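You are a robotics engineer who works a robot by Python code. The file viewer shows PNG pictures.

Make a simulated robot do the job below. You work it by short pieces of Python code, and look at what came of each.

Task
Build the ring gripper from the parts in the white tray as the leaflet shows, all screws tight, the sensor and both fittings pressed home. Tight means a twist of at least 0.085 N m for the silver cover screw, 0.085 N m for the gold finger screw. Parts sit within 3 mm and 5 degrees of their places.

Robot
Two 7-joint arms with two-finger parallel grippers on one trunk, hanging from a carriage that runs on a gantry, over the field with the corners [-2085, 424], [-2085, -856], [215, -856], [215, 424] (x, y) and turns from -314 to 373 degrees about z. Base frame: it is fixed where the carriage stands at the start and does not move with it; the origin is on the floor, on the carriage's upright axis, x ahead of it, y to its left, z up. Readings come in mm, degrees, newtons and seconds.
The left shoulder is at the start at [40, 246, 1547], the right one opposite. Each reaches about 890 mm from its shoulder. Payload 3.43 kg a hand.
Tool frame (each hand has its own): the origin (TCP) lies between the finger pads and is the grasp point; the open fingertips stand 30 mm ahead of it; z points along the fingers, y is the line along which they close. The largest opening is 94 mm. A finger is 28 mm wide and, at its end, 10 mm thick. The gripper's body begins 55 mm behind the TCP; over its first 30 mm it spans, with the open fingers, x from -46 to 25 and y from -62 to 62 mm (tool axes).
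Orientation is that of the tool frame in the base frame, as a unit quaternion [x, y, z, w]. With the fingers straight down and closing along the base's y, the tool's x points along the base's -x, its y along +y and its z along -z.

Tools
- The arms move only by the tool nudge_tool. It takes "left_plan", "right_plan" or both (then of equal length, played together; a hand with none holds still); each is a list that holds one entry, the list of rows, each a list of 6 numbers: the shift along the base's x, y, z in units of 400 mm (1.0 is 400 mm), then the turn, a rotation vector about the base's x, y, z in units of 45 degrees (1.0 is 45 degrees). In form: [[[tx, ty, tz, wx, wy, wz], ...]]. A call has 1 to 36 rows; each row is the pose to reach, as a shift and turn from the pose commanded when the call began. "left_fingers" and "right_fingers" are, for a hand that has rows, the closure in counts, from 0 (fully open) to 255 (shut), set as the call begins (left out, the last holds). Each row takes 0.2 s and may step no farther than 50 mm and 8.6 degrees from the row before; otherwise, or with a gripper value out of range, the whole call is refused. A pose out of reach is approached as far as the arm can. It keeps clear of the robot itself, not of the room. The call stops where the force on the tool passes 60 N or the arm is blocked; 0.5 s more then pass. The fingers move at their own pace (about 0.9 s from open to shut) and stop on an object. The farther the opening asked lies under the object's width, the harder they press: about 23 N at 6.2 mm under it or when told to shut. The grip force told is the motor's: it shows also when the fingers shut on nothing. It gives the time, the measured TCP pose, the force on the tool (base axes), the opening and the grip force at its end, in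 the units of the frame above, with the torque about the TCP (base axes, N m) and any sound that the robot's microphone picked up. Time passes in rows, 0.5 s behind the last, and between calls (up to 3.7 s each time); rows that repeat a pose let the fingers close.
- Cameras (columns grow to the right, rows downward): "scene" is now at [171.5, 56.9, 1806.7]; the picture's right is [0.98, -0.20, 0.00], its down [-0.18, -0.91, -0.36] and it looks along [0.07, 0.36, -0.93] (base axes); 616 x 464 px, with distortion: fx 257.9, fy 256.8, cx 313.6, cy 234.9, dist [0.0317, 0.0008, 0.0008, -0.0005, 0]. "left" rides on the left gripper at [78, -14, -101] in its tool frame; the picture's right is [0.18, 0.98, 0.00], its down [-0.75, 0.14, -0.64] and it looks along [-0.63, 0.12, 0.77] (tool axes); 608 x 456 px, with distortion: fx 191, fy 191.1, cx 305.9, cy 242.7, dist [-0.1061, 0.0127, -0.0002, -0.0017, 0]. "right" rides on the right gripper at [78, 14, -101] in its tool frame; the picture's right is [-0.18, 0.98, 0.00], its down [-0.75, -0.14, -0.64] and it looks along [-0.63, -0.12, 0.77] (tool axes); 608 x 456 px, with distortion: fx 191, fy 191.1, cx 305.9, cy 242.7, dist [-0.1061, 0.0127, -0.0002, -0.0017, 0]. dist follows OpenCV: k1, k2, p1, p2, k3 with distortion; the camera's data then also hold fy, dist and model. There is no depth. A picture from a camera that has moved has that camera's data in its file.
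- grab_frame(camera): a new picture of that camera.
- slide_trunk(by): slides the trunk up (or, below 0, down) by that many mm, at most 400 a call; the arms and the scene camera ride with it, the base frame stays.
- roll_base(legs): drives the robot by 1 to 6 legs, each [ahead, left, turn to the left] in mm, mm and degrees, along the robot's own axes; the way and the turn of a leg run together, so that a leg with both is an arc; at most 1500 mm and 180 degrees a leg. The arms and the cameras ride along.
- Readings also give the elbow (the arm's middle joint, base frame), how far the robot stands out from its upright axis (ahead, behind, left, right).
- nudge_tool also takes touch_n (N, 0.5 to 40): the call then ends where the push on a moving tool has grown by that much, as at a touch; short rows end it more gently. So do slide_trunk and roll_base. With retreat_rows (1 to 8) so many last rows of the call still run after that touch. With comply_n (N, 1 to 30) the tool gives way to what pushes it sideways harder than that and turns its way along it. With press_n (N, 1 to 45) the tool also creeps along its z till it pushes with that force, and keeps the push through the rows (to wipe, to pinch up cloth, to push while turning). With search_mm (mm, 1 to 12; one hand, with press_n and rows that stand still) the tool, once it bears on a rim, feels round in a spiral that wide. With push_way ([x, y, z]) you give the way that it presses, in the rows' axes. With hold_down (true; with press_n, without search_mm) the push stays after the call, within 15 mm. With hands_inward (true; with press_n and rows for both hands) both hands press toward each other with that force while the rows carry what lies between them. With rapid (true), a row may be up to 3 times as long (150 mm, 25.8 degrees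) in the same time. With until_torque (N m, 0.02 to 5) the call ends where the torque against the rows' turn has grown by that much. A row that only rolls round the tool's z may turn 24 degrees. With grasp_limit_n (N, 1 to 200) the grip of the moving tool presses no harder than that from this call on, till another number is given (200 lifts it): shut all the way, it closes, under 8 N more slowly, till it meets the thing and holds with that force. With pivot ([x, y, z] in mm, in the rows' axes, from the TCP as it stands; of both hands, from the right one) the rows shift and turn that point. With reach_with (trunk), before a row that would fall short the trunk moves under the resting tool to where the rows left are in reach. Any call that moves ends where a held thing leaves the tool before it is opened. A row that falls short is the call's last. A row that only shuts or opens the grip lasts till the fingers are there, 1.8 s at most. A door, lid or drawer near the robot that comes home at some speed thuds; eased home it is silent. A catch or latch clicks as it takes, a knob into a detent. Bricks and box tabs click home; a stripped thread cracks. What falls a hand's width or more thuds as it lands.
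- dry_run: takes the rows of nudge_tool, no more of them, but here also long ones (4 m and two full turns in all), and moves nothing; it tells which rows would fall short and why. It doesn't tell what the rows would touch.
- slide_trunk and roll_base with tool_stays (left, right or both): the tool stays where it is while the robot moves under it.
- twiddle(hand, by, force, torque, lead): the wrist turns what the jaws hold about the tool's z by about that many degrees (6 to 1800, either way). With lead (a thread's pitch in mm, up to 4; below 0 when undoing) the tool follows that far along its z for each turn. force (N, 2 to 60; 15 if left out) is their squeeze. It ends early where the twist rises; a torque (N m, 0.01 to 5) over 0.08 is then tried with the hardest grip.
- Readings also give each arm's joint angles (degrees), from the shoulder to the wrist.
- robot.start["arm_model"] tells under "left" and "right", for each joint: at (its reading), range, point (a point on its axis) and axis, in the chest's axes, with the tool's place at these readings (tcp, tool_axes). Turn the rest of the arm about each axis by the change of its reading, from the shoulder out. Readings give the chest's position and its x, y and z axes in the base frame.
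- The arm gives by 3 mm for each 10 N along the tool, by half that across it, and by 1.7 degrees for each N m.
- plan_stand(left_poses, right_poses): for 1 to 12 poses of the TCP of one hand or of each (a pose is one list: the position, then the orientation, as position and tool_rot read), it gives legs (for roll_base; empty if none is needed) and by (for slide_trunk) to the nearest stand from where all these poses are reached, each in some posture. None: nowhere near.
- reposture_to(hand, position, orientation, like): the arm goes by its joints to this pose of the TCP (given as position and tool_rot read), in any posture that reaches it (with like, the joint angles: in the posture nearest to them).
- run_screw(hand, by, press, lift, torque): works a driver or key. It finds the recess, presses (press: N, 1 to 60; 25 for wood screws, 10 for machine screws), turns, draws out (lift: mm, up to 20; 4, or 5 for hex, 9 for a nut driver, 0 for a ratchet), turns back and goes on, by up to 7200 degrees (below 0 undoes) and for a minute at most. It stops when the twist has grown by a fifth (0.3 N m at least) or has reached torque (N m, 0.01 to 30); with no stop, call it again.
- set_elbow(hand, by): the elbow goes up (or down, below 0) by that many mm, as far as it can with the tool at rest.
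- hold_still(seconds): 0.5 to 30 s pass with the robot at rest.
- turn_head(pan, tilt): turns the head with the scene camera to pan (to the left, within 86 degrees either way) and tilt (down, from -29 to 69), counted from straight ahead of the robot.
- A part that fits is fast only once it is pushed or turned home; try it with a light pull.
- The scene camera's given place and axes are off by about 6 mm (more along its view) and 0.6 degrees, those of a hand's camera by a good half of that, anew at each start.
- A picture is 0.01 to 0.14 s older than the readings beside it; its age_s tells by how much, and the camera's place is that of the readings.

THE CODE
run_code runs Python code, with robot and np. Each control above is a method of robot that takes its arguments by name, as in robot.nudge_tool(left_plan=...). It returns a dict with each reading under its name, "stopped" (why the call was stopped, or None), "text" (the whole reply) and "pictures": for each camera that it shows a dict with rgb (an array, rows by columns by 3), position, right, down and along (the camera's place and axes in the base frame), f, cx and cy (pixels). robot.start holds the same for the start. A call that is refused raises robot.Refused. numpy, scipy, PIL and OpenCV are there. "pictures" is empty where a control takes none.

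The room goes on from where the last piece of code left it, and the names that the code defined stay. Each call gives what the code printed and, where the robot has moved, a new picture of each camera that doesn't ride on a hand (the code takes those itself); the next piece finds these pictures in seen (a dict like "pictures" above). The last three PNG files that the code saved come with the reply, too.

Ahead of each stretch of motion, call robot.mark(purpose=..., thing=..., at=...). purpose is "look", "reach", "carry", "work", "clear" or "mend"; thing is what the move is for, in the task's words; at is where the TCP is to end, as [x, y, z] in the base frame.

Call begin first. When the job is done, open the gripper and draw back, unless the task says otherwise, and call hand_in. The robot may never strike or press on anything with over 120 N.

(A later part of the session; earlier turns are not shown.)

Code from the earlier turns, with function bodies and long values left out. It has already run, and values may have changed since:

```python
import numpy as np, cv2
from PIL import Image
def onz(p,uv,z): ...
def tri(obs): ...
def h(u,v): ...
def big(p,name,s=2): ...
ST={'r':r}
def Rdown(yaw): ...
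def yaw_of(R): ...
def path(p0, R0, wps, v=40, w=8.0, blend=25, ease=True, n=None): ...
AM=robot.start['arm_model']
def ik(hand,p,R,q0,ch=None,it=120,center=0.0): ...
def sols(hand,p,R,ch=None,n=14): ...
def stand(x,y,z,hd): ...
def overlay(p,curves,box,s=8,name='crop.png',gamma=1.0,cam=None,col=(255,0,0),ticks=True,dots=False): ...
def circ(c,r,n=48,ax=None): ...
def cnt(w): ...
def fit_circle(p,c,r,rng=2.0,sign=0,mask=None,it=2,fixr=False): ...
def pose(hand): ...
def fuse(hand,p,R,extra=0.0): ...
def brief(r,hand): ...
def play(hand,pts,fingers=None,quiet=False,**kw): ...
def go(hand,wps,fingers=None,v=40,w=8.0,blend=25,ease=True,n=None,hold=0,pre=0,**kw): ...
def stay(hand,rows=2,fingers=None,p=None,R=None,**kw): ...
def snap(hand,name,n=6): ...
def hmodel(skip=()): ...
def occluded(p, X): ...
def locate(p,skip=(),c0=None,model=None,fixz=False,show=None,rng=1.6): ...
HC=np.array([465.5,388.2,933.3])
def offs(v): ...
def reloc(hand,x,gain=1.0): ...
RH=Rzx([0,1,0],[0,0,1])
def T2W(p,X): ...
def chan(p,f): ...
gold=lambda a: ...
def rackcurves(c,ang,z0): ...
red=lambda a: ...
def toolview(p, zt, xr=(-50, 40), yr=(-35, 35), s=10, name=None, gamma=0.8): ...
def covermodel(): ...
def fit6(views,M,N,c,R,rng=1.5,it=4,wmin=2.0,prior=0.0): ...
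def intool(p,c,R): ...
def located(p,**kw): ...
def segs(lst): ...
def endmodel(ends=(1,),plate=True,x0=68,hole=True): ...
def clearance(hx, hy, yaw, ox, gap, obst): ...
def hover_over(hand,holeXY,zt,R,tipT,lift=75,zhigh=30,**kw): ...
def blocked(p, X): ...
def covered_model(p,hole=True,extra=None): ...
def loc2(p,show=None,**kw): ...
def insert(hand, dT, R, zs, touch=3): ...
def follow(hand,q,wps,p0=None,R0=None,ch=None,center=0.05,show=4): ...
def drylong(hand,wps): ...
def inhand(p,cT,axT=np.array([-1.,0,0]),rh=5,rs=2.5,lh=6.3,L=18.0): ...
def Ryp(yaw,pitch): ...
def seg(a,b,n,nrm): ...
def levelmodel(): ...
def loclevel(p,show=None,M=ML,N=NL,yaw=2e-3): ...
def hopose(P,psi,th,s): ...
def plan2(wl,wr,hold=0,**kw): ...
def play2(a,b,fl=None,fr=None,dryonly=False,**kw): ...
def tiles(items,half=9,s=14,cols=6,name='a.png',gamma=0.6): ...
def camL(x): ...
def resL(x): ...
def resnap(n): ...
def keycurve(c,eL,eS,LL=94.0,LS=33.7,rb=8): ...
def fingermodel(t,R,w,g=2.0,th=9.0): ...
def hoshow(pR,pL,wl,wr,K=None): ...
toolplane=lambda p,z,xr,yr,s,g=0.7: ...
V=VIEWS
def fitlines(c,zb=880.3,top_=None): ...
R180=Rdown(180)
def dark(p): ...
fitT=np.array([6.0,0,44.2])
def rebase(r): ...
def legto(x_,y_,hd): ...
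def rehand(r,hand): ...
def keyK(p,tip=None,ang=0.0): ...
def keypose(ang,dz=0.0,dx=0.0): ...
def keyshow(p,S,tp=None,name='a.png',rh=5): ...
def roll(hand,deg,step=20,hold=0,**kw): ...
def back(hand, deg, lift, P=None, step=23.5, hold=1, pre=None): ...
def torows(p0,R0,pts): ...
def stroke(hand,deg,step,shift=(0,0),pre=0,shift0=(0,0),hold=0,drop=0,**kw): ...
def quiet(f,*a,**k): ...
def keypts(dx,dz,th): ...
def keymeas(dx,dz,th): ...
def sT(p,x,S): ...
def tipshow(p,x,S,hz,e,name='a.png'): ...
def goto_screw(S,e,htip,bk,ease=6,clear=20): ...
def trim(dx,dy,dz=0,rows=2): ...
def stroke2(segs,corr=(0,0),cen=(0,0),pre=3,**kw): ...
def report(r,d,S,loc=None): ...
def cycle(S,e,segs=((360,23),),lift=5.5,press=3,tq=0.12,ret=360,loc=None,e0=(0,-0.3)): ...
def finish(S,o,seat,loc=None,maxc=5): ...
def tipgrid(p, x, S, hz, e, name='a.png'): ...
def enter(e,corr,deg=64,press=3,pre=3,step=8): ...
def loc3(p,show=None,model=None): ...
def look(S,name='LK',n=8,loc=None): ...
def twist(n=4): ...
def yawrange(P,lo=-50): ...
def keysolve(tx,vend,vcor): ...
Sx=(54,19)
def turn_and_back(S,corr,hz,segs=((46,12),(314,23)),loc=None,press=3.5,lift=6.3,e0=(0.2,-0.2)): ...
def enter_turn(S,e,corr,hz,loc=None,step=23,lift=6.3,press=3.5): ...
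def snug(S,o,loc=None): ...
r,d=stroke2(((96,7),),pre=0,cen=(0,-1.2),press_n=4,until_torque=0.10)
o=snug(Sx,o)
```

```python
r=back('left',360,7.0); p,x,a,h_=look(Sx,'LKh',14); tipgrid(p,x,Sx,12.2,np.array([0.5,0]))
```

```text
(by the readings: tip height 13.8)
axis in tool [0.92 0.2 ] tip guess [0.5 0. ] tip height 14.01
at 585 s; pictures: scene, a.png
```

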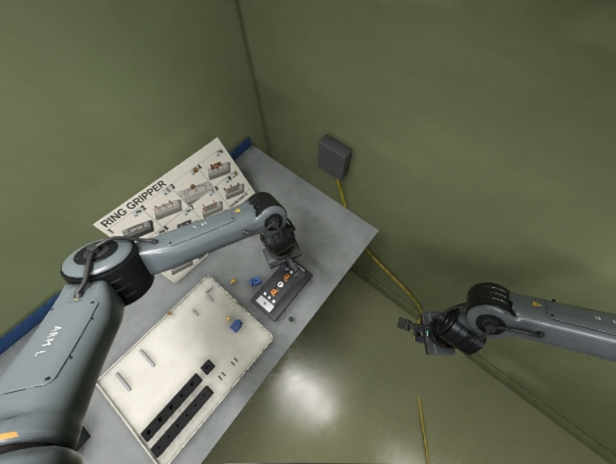

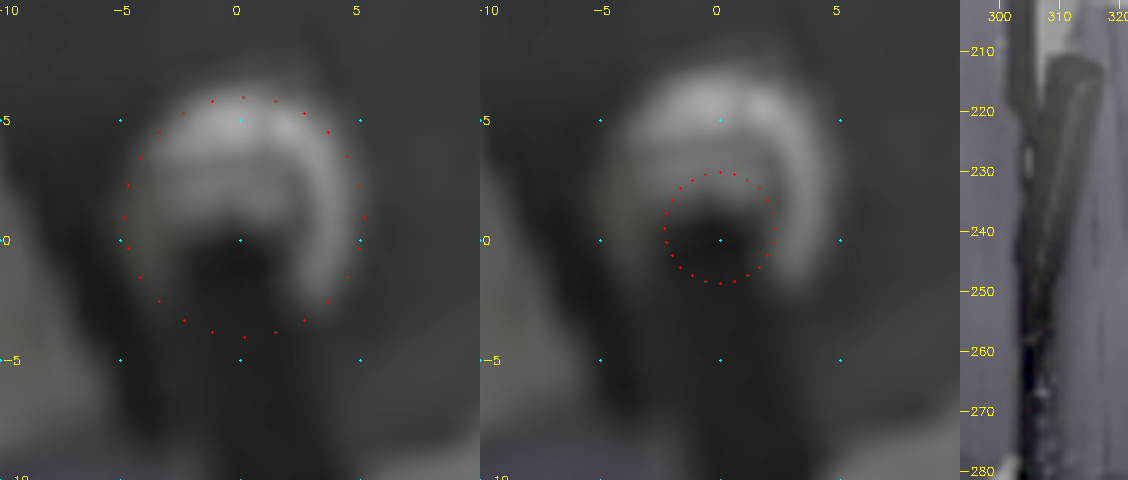

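```python
ktz=73.6; r=trim(1.45,0.1,0,1); p,x,a,h_=look(Sx,'LKh',16); tipgrid(p,x,Sx,12.2,np.array([-0.4,-0.3]))
```

```text
(by the readings: tip height 15.4)
axis in tool [-0.71  0.61] tip guess [-0.4 -0.3] tip height 14.54
at 585 s; pictures: scene, a.png
```

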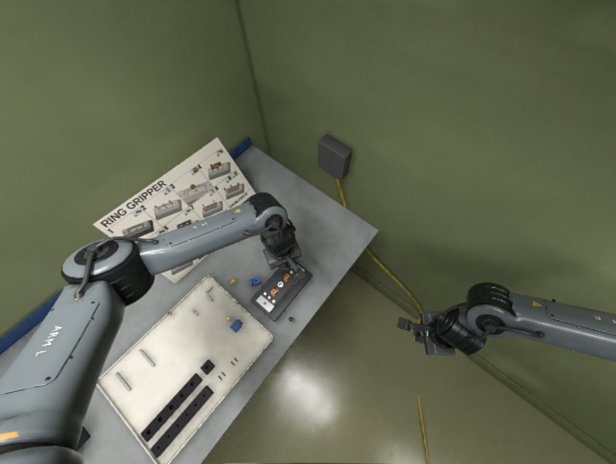

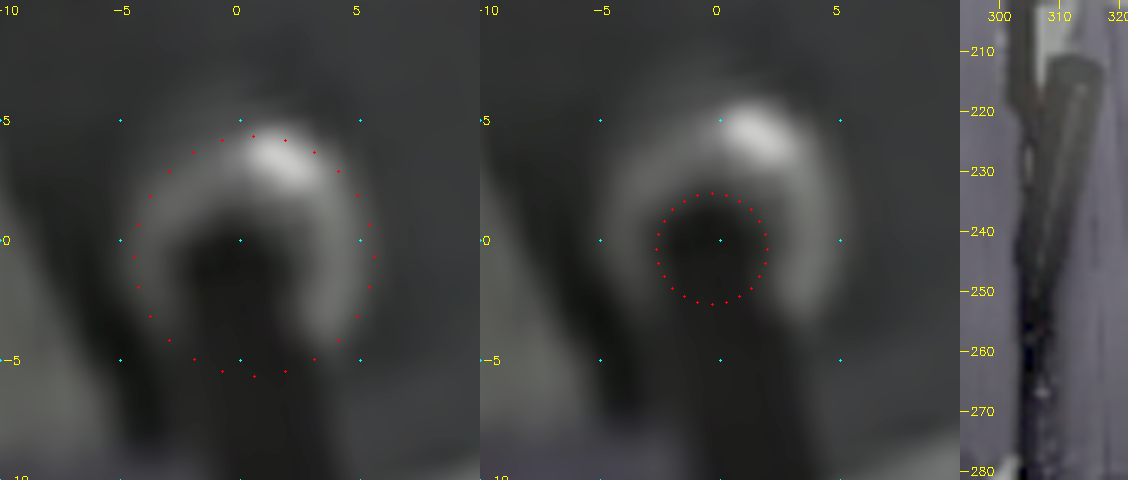

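```python
r,d=stroke2(((256,8),),(0.0,0.45),pre=4,press_n=3.5,until_torque=0.10); o=report(r,d,Sx); o=snug(Sx,o); tipgrid(o[0],o[1],Sx,12,o[2])
```

```text
(by the readings: tip height 8.7)
t 590.2 turned 142 stop stopped in row 23 (left hand): the torque grew by the amount asked; the commanded pose is now the measured one F [-0.4, -0.1, 1.2] T [0.0, 0.03, 0.03] w 8.1 j7 37.9 | axis [1.31 0.34] tip height 8.78 []
   (by the readings: tip height 8.9)
t 591.5 turned 4 stop stopped in row 4 (left hand): the torque grew by the amount asked; the commanded pose is now the measured one F [0.9, -1.1, 0.2] T [0.0, -0.02, 0.08] w 8.2 j7 34.2 | axis [0.93 0.01] tip height 8.57 []
   (by the readings: tip height 9.1)
t 592.4 turned 2 stop None F [-0.1, -1.3, -0.1] T [0.06, -0.04, 0.14] w 8.2 j7 31.7 | axis [ 0.95 -0.  ] tip height 8.51 []
axis in tool [ 0.95 -0.  ] tip guess [ 0.95 -0.  ] tip height 8.51
at 592 s; pictures: scene, a.png
```

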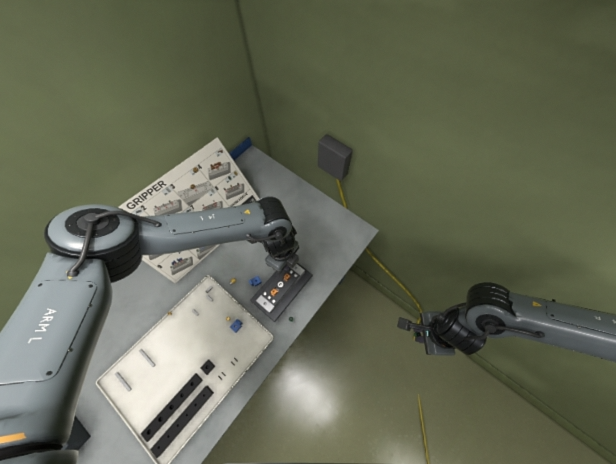

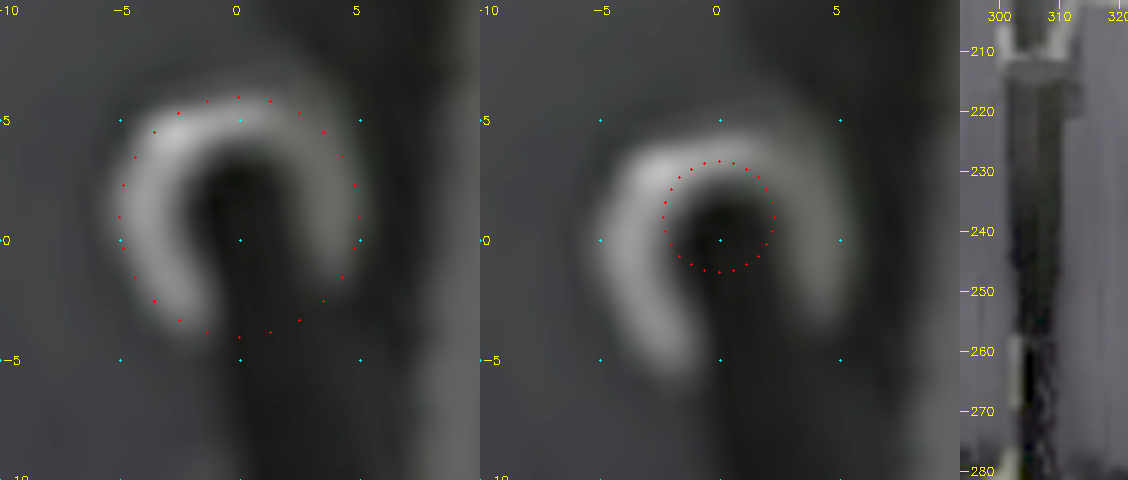

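```python
Rp=[(HC+[82,0,35],Rdown(180),-120),(np.array([403,298,925.]),Rdown(0),30),(HC+[-82,0,35],Rdown(0),30),(np.array([385,540,912.]),Rdown(0),30),(np.array([277,421,915.]),Rdown(0),30),(np.array([174,613,927.]),Rdown(90),-40)]
limR=np.array(AM['right']['range'])
for sx,sy,hd in ((210,55,90),(210,55,100),(210,55,110),(120,70,90),(120,70,100),(40,70,90),(-38,71,90)):
    ch=stand(sx,sy,1513,hd); mr=[]
    for P,R_,j7 in Rp:
        q,e_,m=ik('right',P,R_,[50,40,-95,95,-60,-20,j7],ch,it=50,center=0.3); mr.append(-e_ if e_>0.5 else m)
    so=sols('right',HC+[0,-24,26],RH,ch,n=8)
    print(sx,sy,hd,np.round(mr),[(s[0].round(0).tolist(),round(s[1])) for s in so[:2]])
```

```text
210 55 90 [  27.   26.   19.   23.   20. -197.] [([-20.0, 26.0, -50.0, 76.0, 64.0, 25.0, -139.0], 20), ([-27.0, -19.0, 36.0, 80.0, -49.0, 32.0, 150.0], 4)]
210 55 100 [27. 32. 21. 25. 22. 10.] [([-29.0, -23.0, 45.0, 81.0, -51.0, 36.0, 151.0], 0)]
210 55 110 [28. 28. 26. 29. 24. 22.] [([-38.0, 15.0, -26.0, 77.0, 66.0, 34.0, -137.0], 18)]
120 70 90 [14. 34. 23. 25. 23. 13.] [([-25.0, 32.0, -42.0, 75.0, 62.0, 29.0, -131.0], 22), ([162.0, 144.0, 124.0, 71.0, 73.0, 21.0, -124.0], 3)]
120 70 100 [15. 30. 29. 28. 26. 21.] [([-36.0, 26.0, -28.0, 75.0, 63.0, 34.0, -129.0], 21), ([-24.0, -16.0, 59.0, 75.0, -63.0, 34.0, 152.0], 7)]
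40 70 90 [ 5. 36. 27. 27. 26. 22.] [([-26.0, 36.0, -35.0, 69.0, 60.0, 33.0, -122.0], 24)]
-38 71 90 [-2. 42. 32. 28. 30. 23.] [([-25.0, 36.0, -27.0, 59.0, 57.0, 41.0, -113.0], 27), ([-14.0, 8.0, 58.0, 52.0, -71.0, 31.0, 152.0], 13)]
at 592 s; pictures: none, as the robot has not moved
```

```python
t,R=pose('left'); y0=yaw_of(R); R1=Rdown(y0+7)
robot.mark(purpose='clear',thing='hex key',at=(t+[-30,0,60]).tolist())
pts=[(t,R1),(t+[0,0,8],R1)]+path(t+[0,0,8],R1,[(t+[0,0,30],R1),(t+[-30,0,60],R1)])
r=play('left',pts)
p=snap('left','LK9'); big(p,'a.png')
if not r['stopped'] and r['left_grip_width']>7:
    robot.mark(purpose='carry',thing='green fitting',at=[403,394,1039])
    r=robot.roll_base(legs=[[0,0,110-ST['r']['robot x, y, heading'][2]]]); rebase(r)
    p=snap('right','FB1'); big(p,'b.png')
```

```text
left t 593.8 p [488.7, 406.5, 1075.7] inn [0.0, 0.0, -0.4] yaw 102.2 z [0.0, 0.0, -1.0] F [-0.9, 0.5, -0.3] T [0.02, 0.0, -0.02] w 8.1 f 23.4 q [79, 24, -106, 96, -70, -12, 45]
   >> None ["left joints allow a turn about the tool's z of: [230.0, -130.0]"]
left t 597.4 p [-31.4, 428.8, 1074.9] inn [0.0, 0.0, -0.4] yaw 173.6 z [0.001, 0.001, -1.0] F [-0.7, -0.5, -1.0] T [-0.01, 0.01, -0.02] w 8.1 f 22.9 q [79, 24, -106, 96, -70, -12, 45]
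right t 597.4 p [407.5, 393.7, 1038.8] inn [-1.0, -1.5, -2.2] yaw -160.4 z [0.002, 0.004, -1.0] F [-0.5, 0.2, 0.3] T [-0.01, 0.01, -0.02] w 13.7 f 22.8 q [71, 65, -117, 127, -56, -32, -126]
[214.8, 54.9, 109.4] [212.9, 55.7, 1513.4]
at 597 s; pictures: scene, a.png, b.png
```

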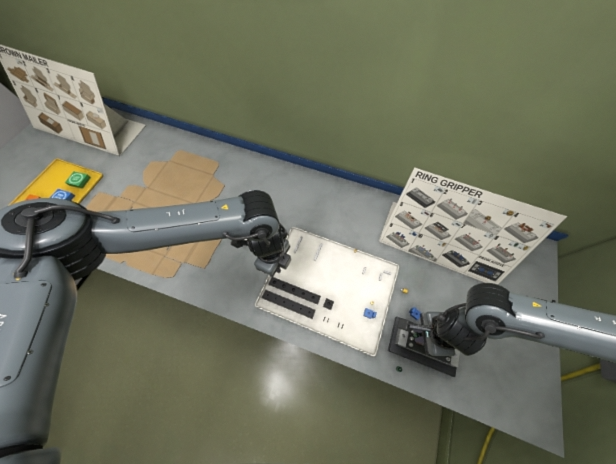

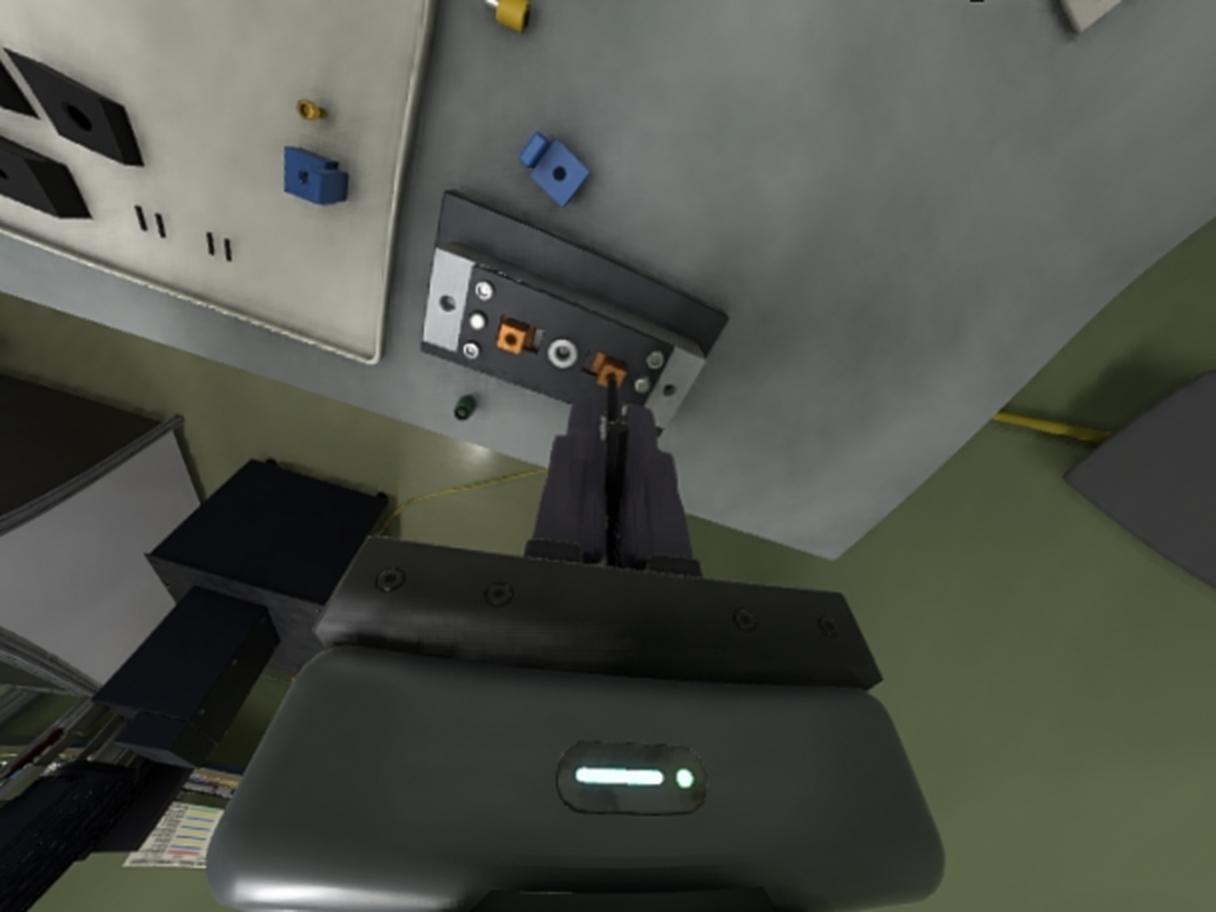

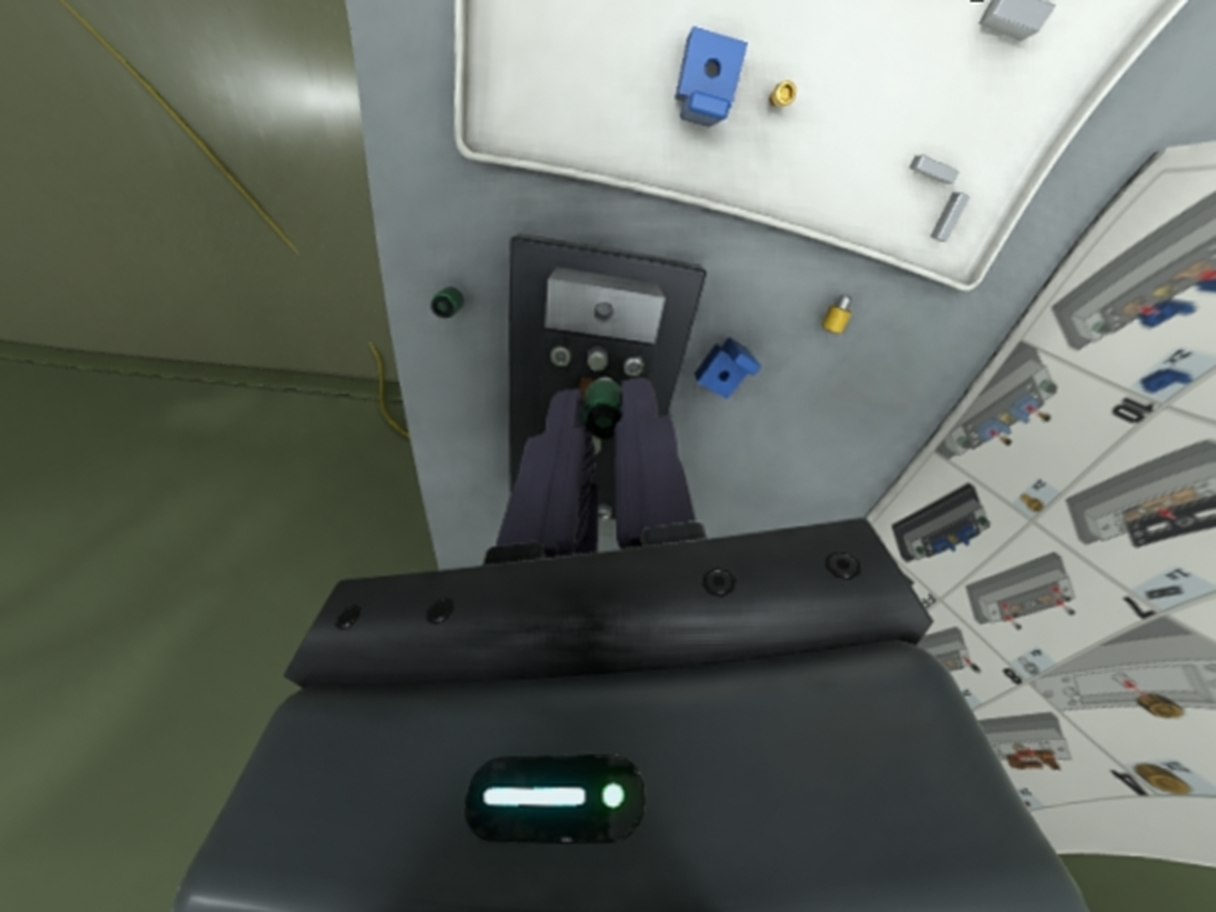

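```python
q=HC+[76,0,3.5]-R180.apply(fitT)
robot.mark(purpose='carry',thing='green fitting',at=(q-[0,0,13.5]).tolist())
r=go('right',[(q+[0,0,35],R180),(q,R180)],blend=20,hold=2)
p=snap('right','FB2'); x=loc3(p,'b.png'); hT=p['R'].inv().apply(x[:3]+[76,0,0]-p['t']); print('hole in tool',hT)
def fitview(p,zb,name='a.png',cT=fitT):
    t,R=p['t'],p['R']; f=lambda z,r_:circ(t+R.apply([cT[0],cT[1],cT[2]-z]),r_)
    a=overlay(p,[f(0,4),f(10,7),f(25,7),f(28,6.1)]+([circ(zb,5)] if zb is not None else []),(280,170,325,225),13,None,0.55,dots=True); b=overlay(p,[],(280,170,325,225),13,None,0.55)
    Image.fromarray(np.hstack([a,b])).save(name)
fitview(p,x[:3]+[76,0,0])
```

```text
right t 599.2 p [547.3, 389.0, 981.2] inn [-0.3, 1.2, 0.3] yaw -179.9 z [0.001, -0.002, -1.0] F [-0.9, 0.1, -0.2] T [-0.01, 0.01, 0.02] w 13.7 f 23.3 q [61, 83, -121, 116, -34, -25, -140]
   >> None ["right joints allow a turn about the tool's z of: [310.0, -30.0]"]
hole in tool [ 6.74 -0.33 47.55]
at 599 s; pictures: scene, b.png, a.png
```

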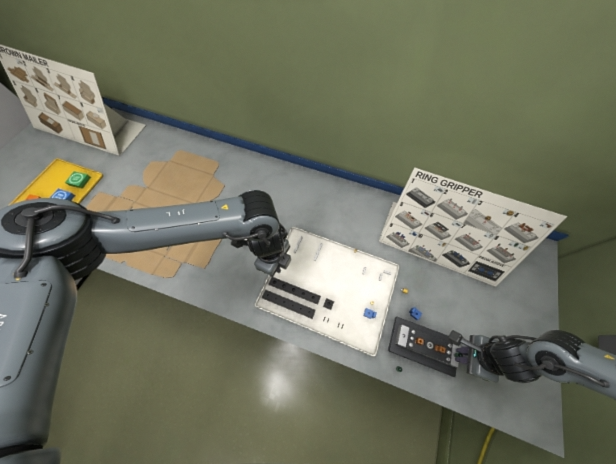

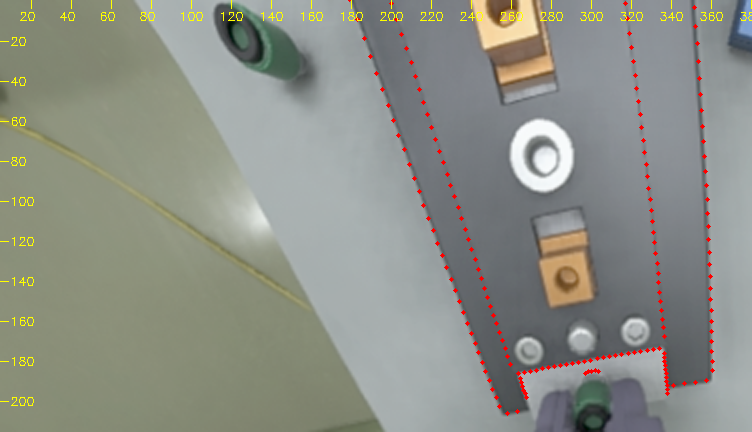

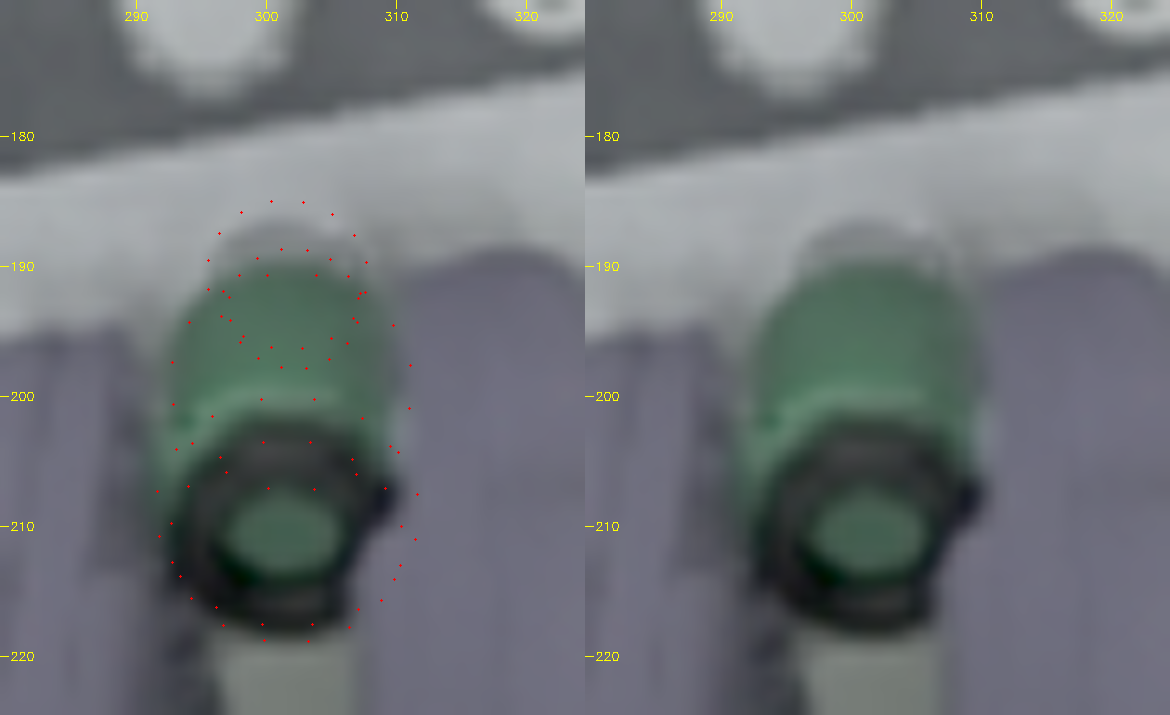

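```python
r=insert('right',(0.8,0),R180,[0.8,2.3,4,6,8,10,12,13.4,13.4],touch=5)
p=snap('right','FB3'); x=loc3(p); hT=p['R'].inv().apply(x[:3]+[76,0,0]-p['t']); print('hole in tool',hT,'in by',fitT[2]-hT[2]); fitview(p,None)
```

```text
right t 600.8 p [546.7, 388.6, 977.9] inn [-0.7, -0.8, 0.0] yaw -179.9 z [0.001, -0.001, -1.0] F [1.2, 0.5, 0.5] T [0.01, 0.02, -0.02] w 13.7 f 22.8 q [60, 83, -121, 116, -34, -25, -140]
   >> stopped in row 5 (right hand): the force on the tool changed by as much as was asked; the commanded pose now lies on the row's line, as far along as the tool got ["right joints allow a turn about the tool's z of: [310.0, -30.0]", "stopped in row 5 (right hand): the force on the tool changed by as much as was asked; the commanded pose now lies on the row's line, as far along as the tool got"]
hole in tool [ 5.92  0.07 43.87] in by 0.3337747829382707
at 601 s; pictures: scene, a.png
```

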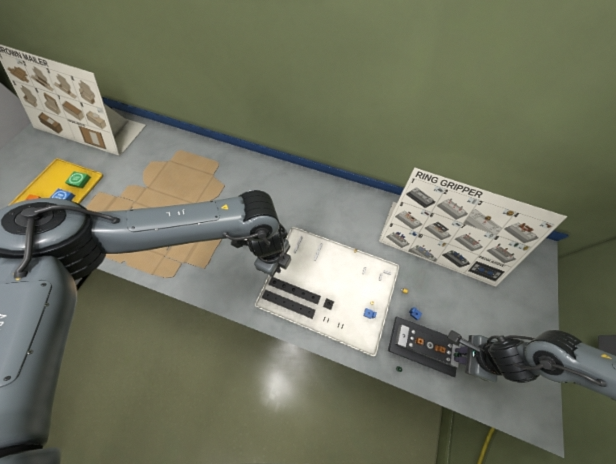

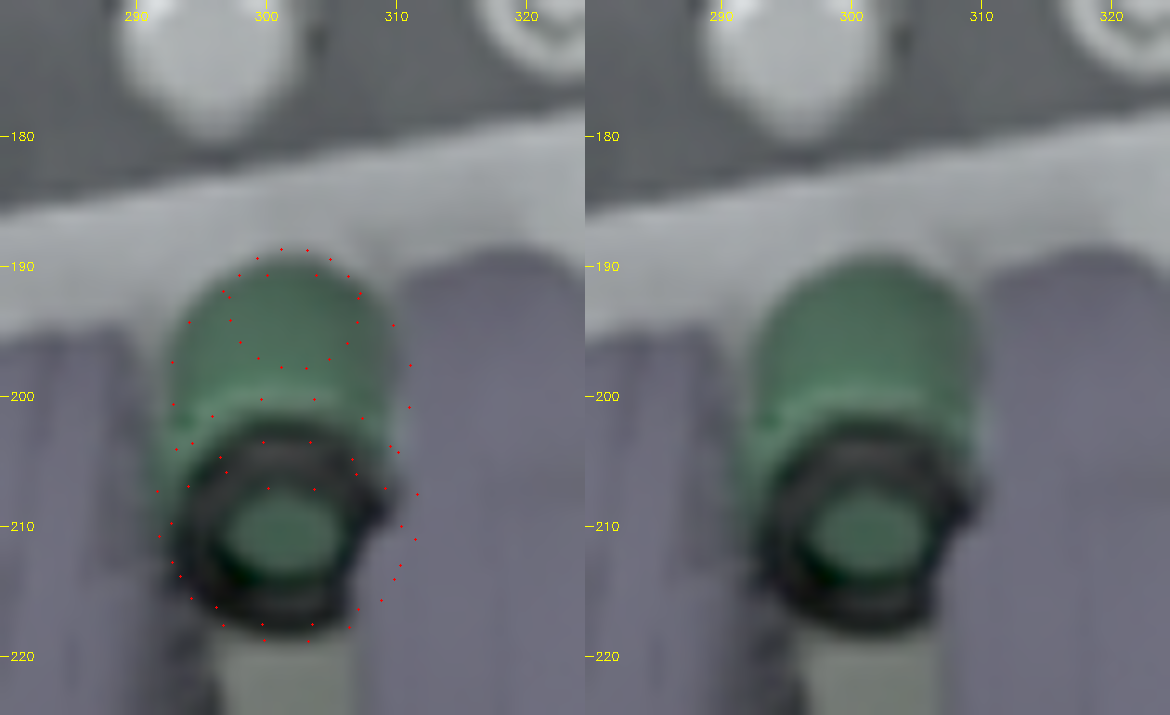

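```python
robot.mark(purpose='work',thing='green fitting',at=(pose('right')[0]-[0,0,10]).tolist())
t,R=pose('right'); r=play('right',[(t+R.apply([0,0.25,0]),R180)]*6,press_n=15); print(r.get('right_mean force'))
p=snap('right','FB4'); x=loc3(p); hT=p['R'].inv().apply(x[:3]+[76,0,0]-p['t']); print('hole in tool',hT,'in by',fitT[2]-hT[2]); fitview(p,None)
```

```text
right t 602.1 p [546.9, 388.8, 965.3] inn [0.5, -0.3, -12.7] yaw 179.9 z [0.0, 0.0, -1.0] F [4.2, -1.1, 12.4] T [-0.04, -0.07, 0.04] w 13.7 f 23.0 q [59, 81, -121, 114, -32, -25, -140]
   >> None ["right joints allow a turn about the tool's z of: [310.0, -30.0]", 'heard: snap']
[3.94, -0.42, 5.23]
hole in tool [ 7.45 -0.33 34.53] in by 9.673352508648875
at 602 s; pictures: scene, a.png
```

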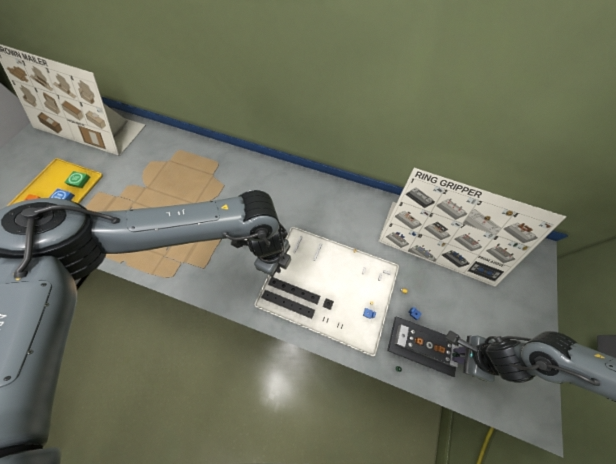

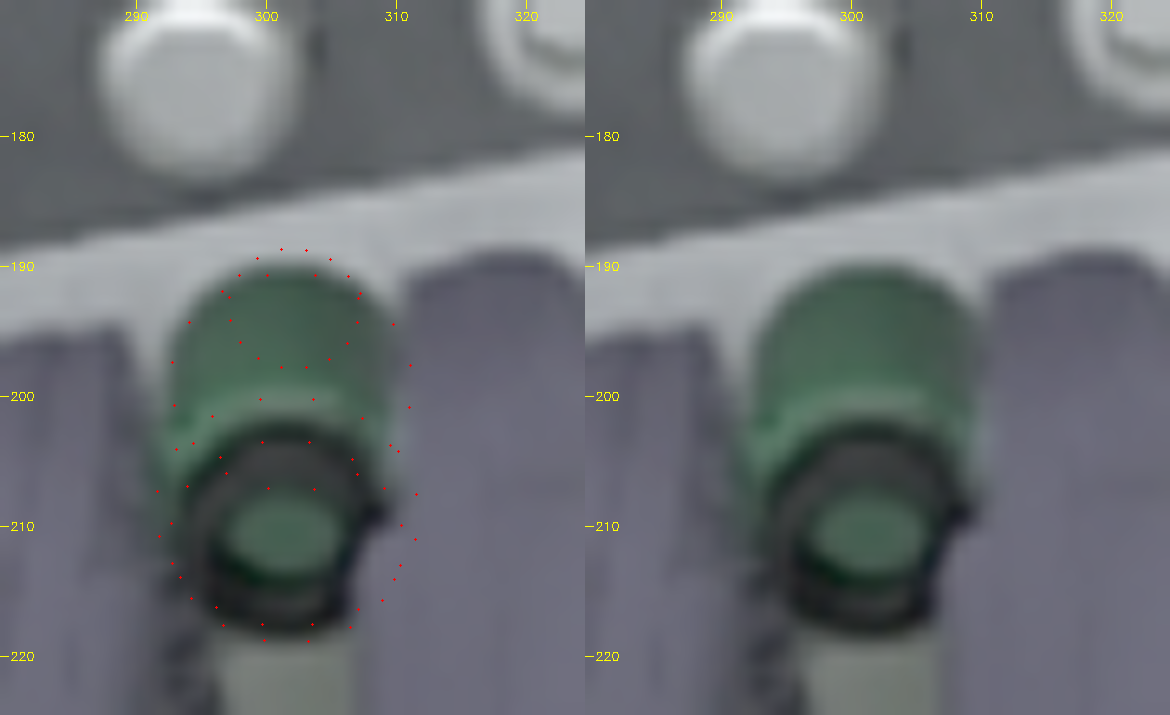

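```python
t,R=pose('right'); r=play('right',[(t+[0.6,0,3.0],R180),(t+[0.6,0,5.3],R180),(t+[0.6,0,5.3],R180),(t+[0.6,0,5.3],R180)]); print(r.get('right_mean force'))
p=snap('right','FB5'); x=loc3(p); hT=p['R'].inv().apply(x[:3]+[76,0,0]-p['t']); print('hole in tool',hT,'in by',fitT[2]-hT[2])
F2,e_=tri([(V['FB1'],h(444,305)),(V['L9'],(214.3,118.3)),(V['L22'],(247.3,234.3))]); print(F2,e_)
```

```text
right t 603.0 p [547.5, 388.7, 970.1] inn [-0.0, -0.4, -0.9] yaw 179.9 z [0.0, 0.0, -1.0] F [2.6, -0.8, -2.4] T [-0.02, -0.09, -0.02] w 13.7 f 23.4 q [59, 82, -121, 114, -32, -25, -141]
   >> None ["right joints allow a turn about the tool's z of: [310.0, -30.0]"]
[2.53, 0.23, -2.77]
hole in tool [ 7.45 -0.38 34.56] in by 9.642022609440637
[405.67 296.61 906.09] [array([-0.8, -0.2]), array([0.9, 0.2]), array([0.2, 0.1])]
at 603 s; pictures: scene
```

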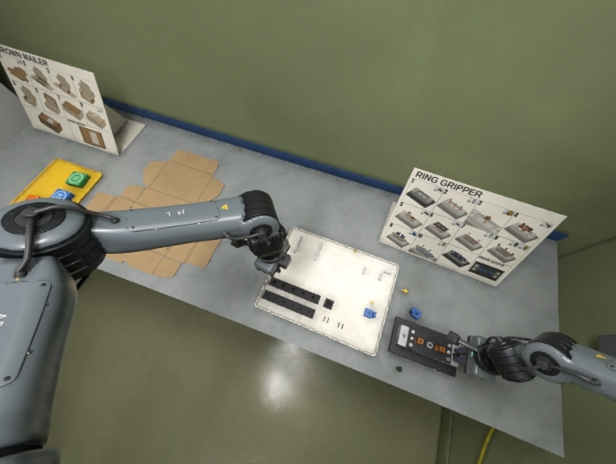

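```python
F2=np.mean([onz(V['FB1'],h(444,305),908.3),onz(V['L9'],(214.3,118.3),908.3),onz(V['L22'],(247.3,234.3),908.3)],0); print(F2)
t,R=pose('right'); R90=Rdown(90); gF=np.r_[F2[:2],924.3]-R90.apply([6,0,0])
robot.mark(purpose='clear',thing='green fitting',at=(t+[0,0,28]).tolist())
r=play('right',[(t-[0,0,1],R180)]*2+path(t-[0,0,1],R180,[(t+[0,0,28],R180)],v=15),fingers=cnt(26))
p=snap('right','FB6'); big(p,'c.png')
robot.mark(purpose='reach',thing='green fitting',at=gF.tolist())
r=go('right',[(np.array([500,345,1008.]),Rdown(150)),(gF+[15,5,65],R90),(gF+[0,0,28],R90)],hold=2,blend=20)
p=snap('right','FC1'); toolview(p,908.3,(-15,30),(-20,20),14,'b.png');
```

```text
[405.05 297.74 908.3 ]
right t 604.5 p [547.3, 388.6, 997.8] inn [-1.0, -0.3, -0.9] yaw 180.0 z [0.0, 0.001, -1.0] F [-0.2, 0.1, -0.1] T [-0.03, 0.0, 0.01] w 25.8 f 0.1 q [61, 86, -118, 119, -37, -26, -140]
   >> None ["right joints allow a turn about the tool's z of: [310.0, -30.0]"]
right t 607.7 p [404.4, 291.6, 952.5] inn [-1.5, -0.4, 0.4] yaw 90.0 z [0.001, 0.001, -1.0] F [-0.8, -0.1, -0.1] T [-0.03, 0.0, 0.01] w 25.8 f 0.0 q [48, 59, -117, 122, -37, -48, -27]
   >> None ["right joints allow a turn about the tool's z of: [210.0, -160.0]"]
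at 608 s; pictures: scene, c.png, b.png
```

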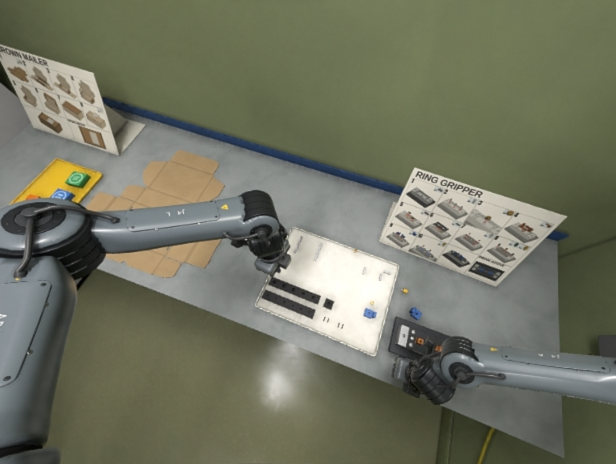

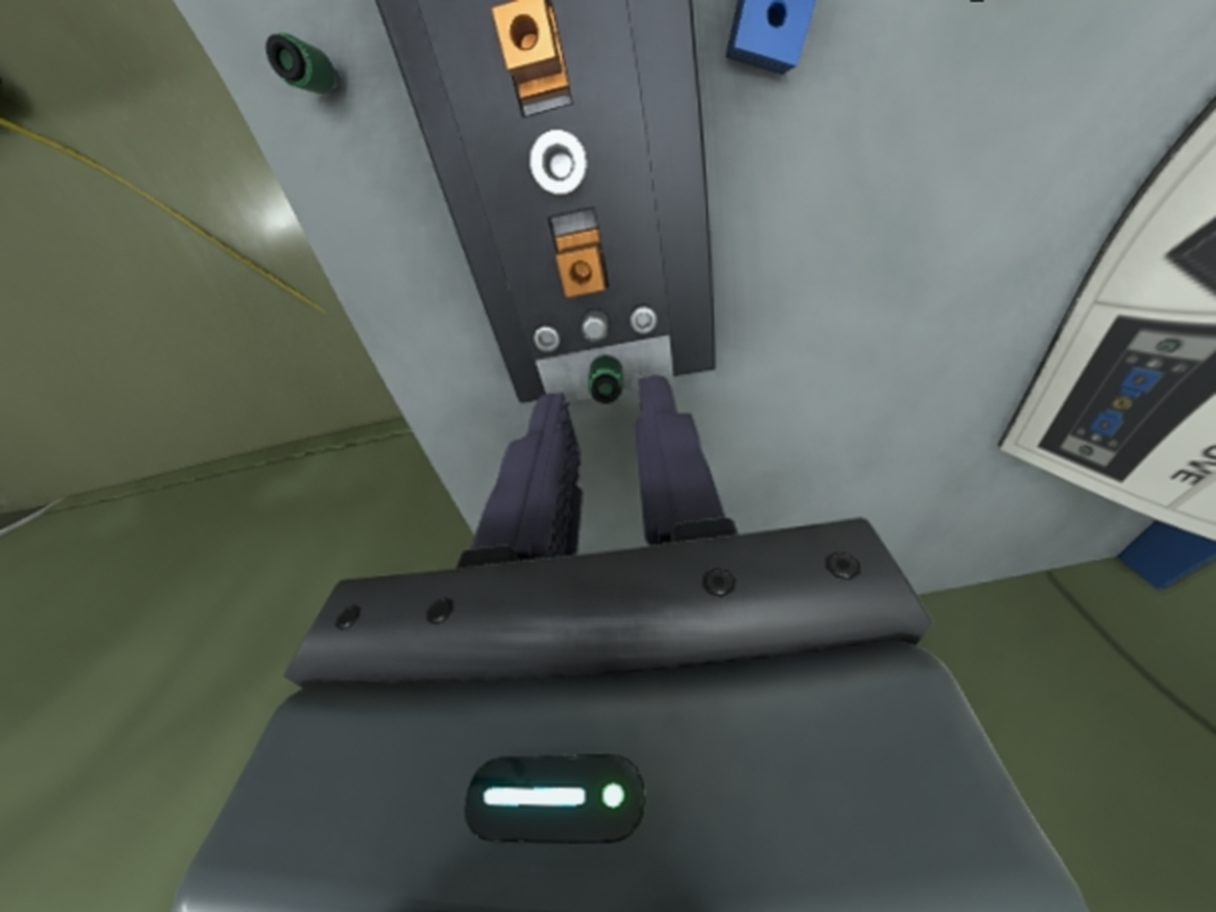

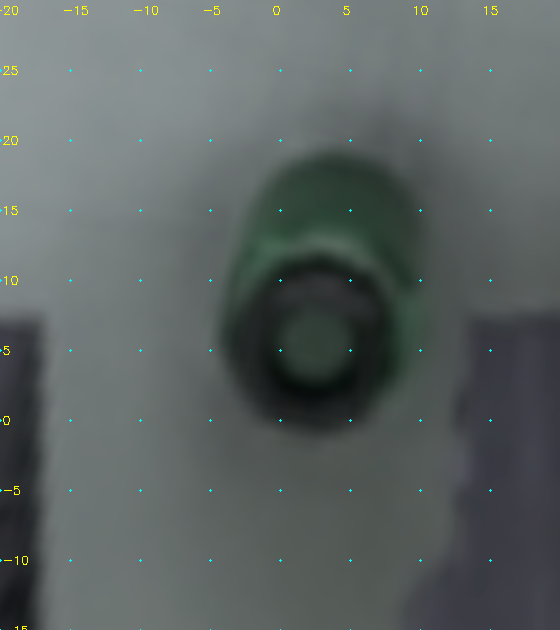

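```python
t,R=pose('right'); g=t+R.apply([-0.8,1.3,0]); g[2]=924.3
r=go('right',[(g,R90)],v=12,hold=1)
p=snap('right','FC2'); a=toolview(p,908.3,(-15,30),(-20,20),14)
c,rad,e_=fit_circle(dark(p),p['t']*[1,1,0]+p['R'].apply([5.8,0,0])+[0,0,908.3],6.1,1.8,mask=(-90,80),fixr=True); cT_=p['R'].inv().apply(c-p['t']); print(cT_,e_)
if abs(cT_[1])<1.4:
    r=stay('right',2,fingers=255)
    p=snap('right','FC3'); b=toolview(p,908.3,(-15,30),(-20,20),14); a=np.hstack([a,b])
Image.fromarray(a).save('a.png')
```

```text
right t 608.8 p [405.7, 290.3, 924.2] inn [-0.2, -1.8, -0.5] yaw 90.0 z [0.001, 0.001, -1.0] F [0.3, 0.1, 0.0] T [0.01, 0.03, 0.02] w 25.8 f 0.1 q [45, 57, -118, 117, -31, -47, -31]
   >> None ["right joints allow a turn about the tool's z of: [220.0, -150.0]"]
[ 6.45  0.25 15.86] 0.05108032495412012
right t 609.8 p [405.7, 290.0, 924.1] inn [-0.1, -1.3, -0.3] yaw 90.0 z [0.001, 0.001, -1.0] F [0.1, -0.1, -0.8] T [-0.02, -0.04, -0.01] w 13.8 f 23.2 q [45, 57, -118, 117, -31, -47, -31]
   >> None ["right joints allow a turn about the tool's z of: [220.0, -150.0]"]
at 610 s; pictures: scene, a.png
```

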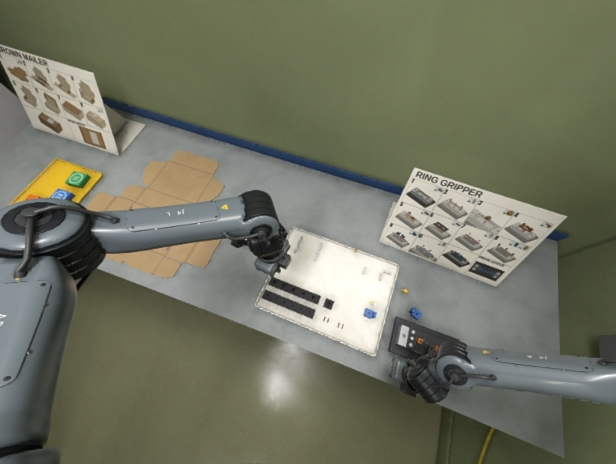

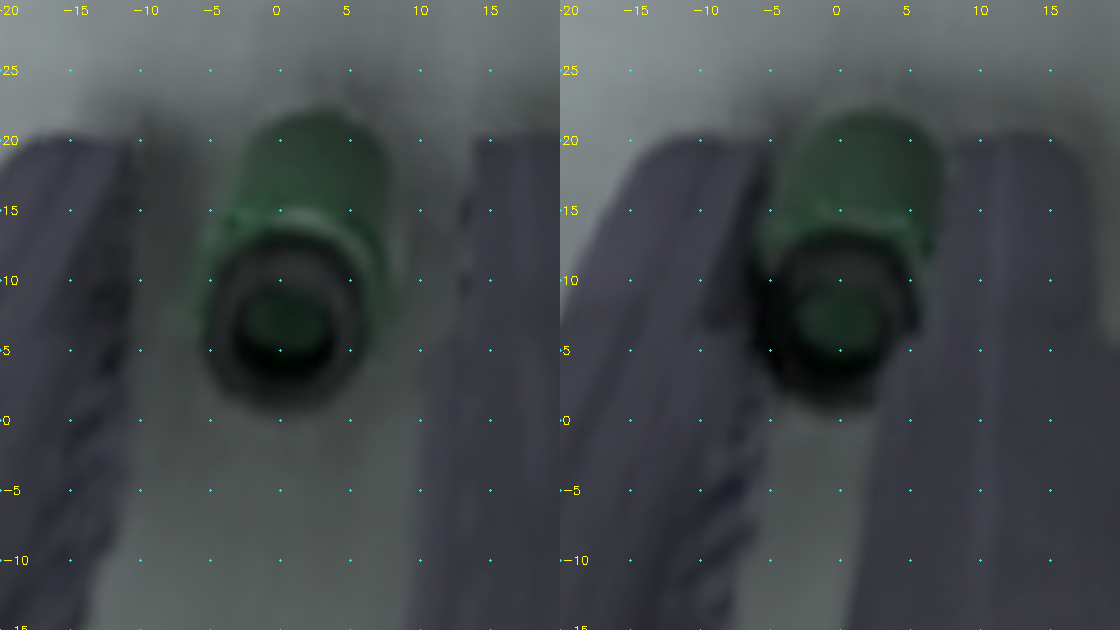

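```python
fitT=np.array([6.4,-0.2,43.9]); R0_=Rdown(0)
q=HC+[-76,0,3.5]-R0_.apply(fitT); t,R=pose('right')
robot.mark(purpose='carry',thing='green fitting',at=(q-[0,0,13.5]).tolist())
r=go('right',[(t+[0,0,45],Rdown(80)),(np.array([392,320,1005.]),Rdown(50)),(q+[0,0,28],R0_),(q,R0_)],blend=15,hold=2)
p=snap('right','FC4'); x=loc3(p,'b.png'); hT=p['R'].inv().apply(x[:3]+[-76,0,0]-p['t']); print('hole in tool',hT); fitview(p,x[:3]+[-76,0,0],cT=fitT)
```

```text
right t 613.1 p [383.2, 388.1, 980.8] inn [0.3, 0.2, 0.4] yaw 0.1 z [0.0, -0.001, -1.0] F [0.0, -0.1, -0.9] T [-0.01, -0.01, 0.02] w 13.8 f 23.2 q [49, 60, -99, 117, -56, -37, 66]
   >> None ["right joints allow a turn about the tool's z of: [110.0, -250.0]"]
hole in tool [ 6.38  0.01 47.64]
at 613 s; pictures: scene, b.png, a.png
```

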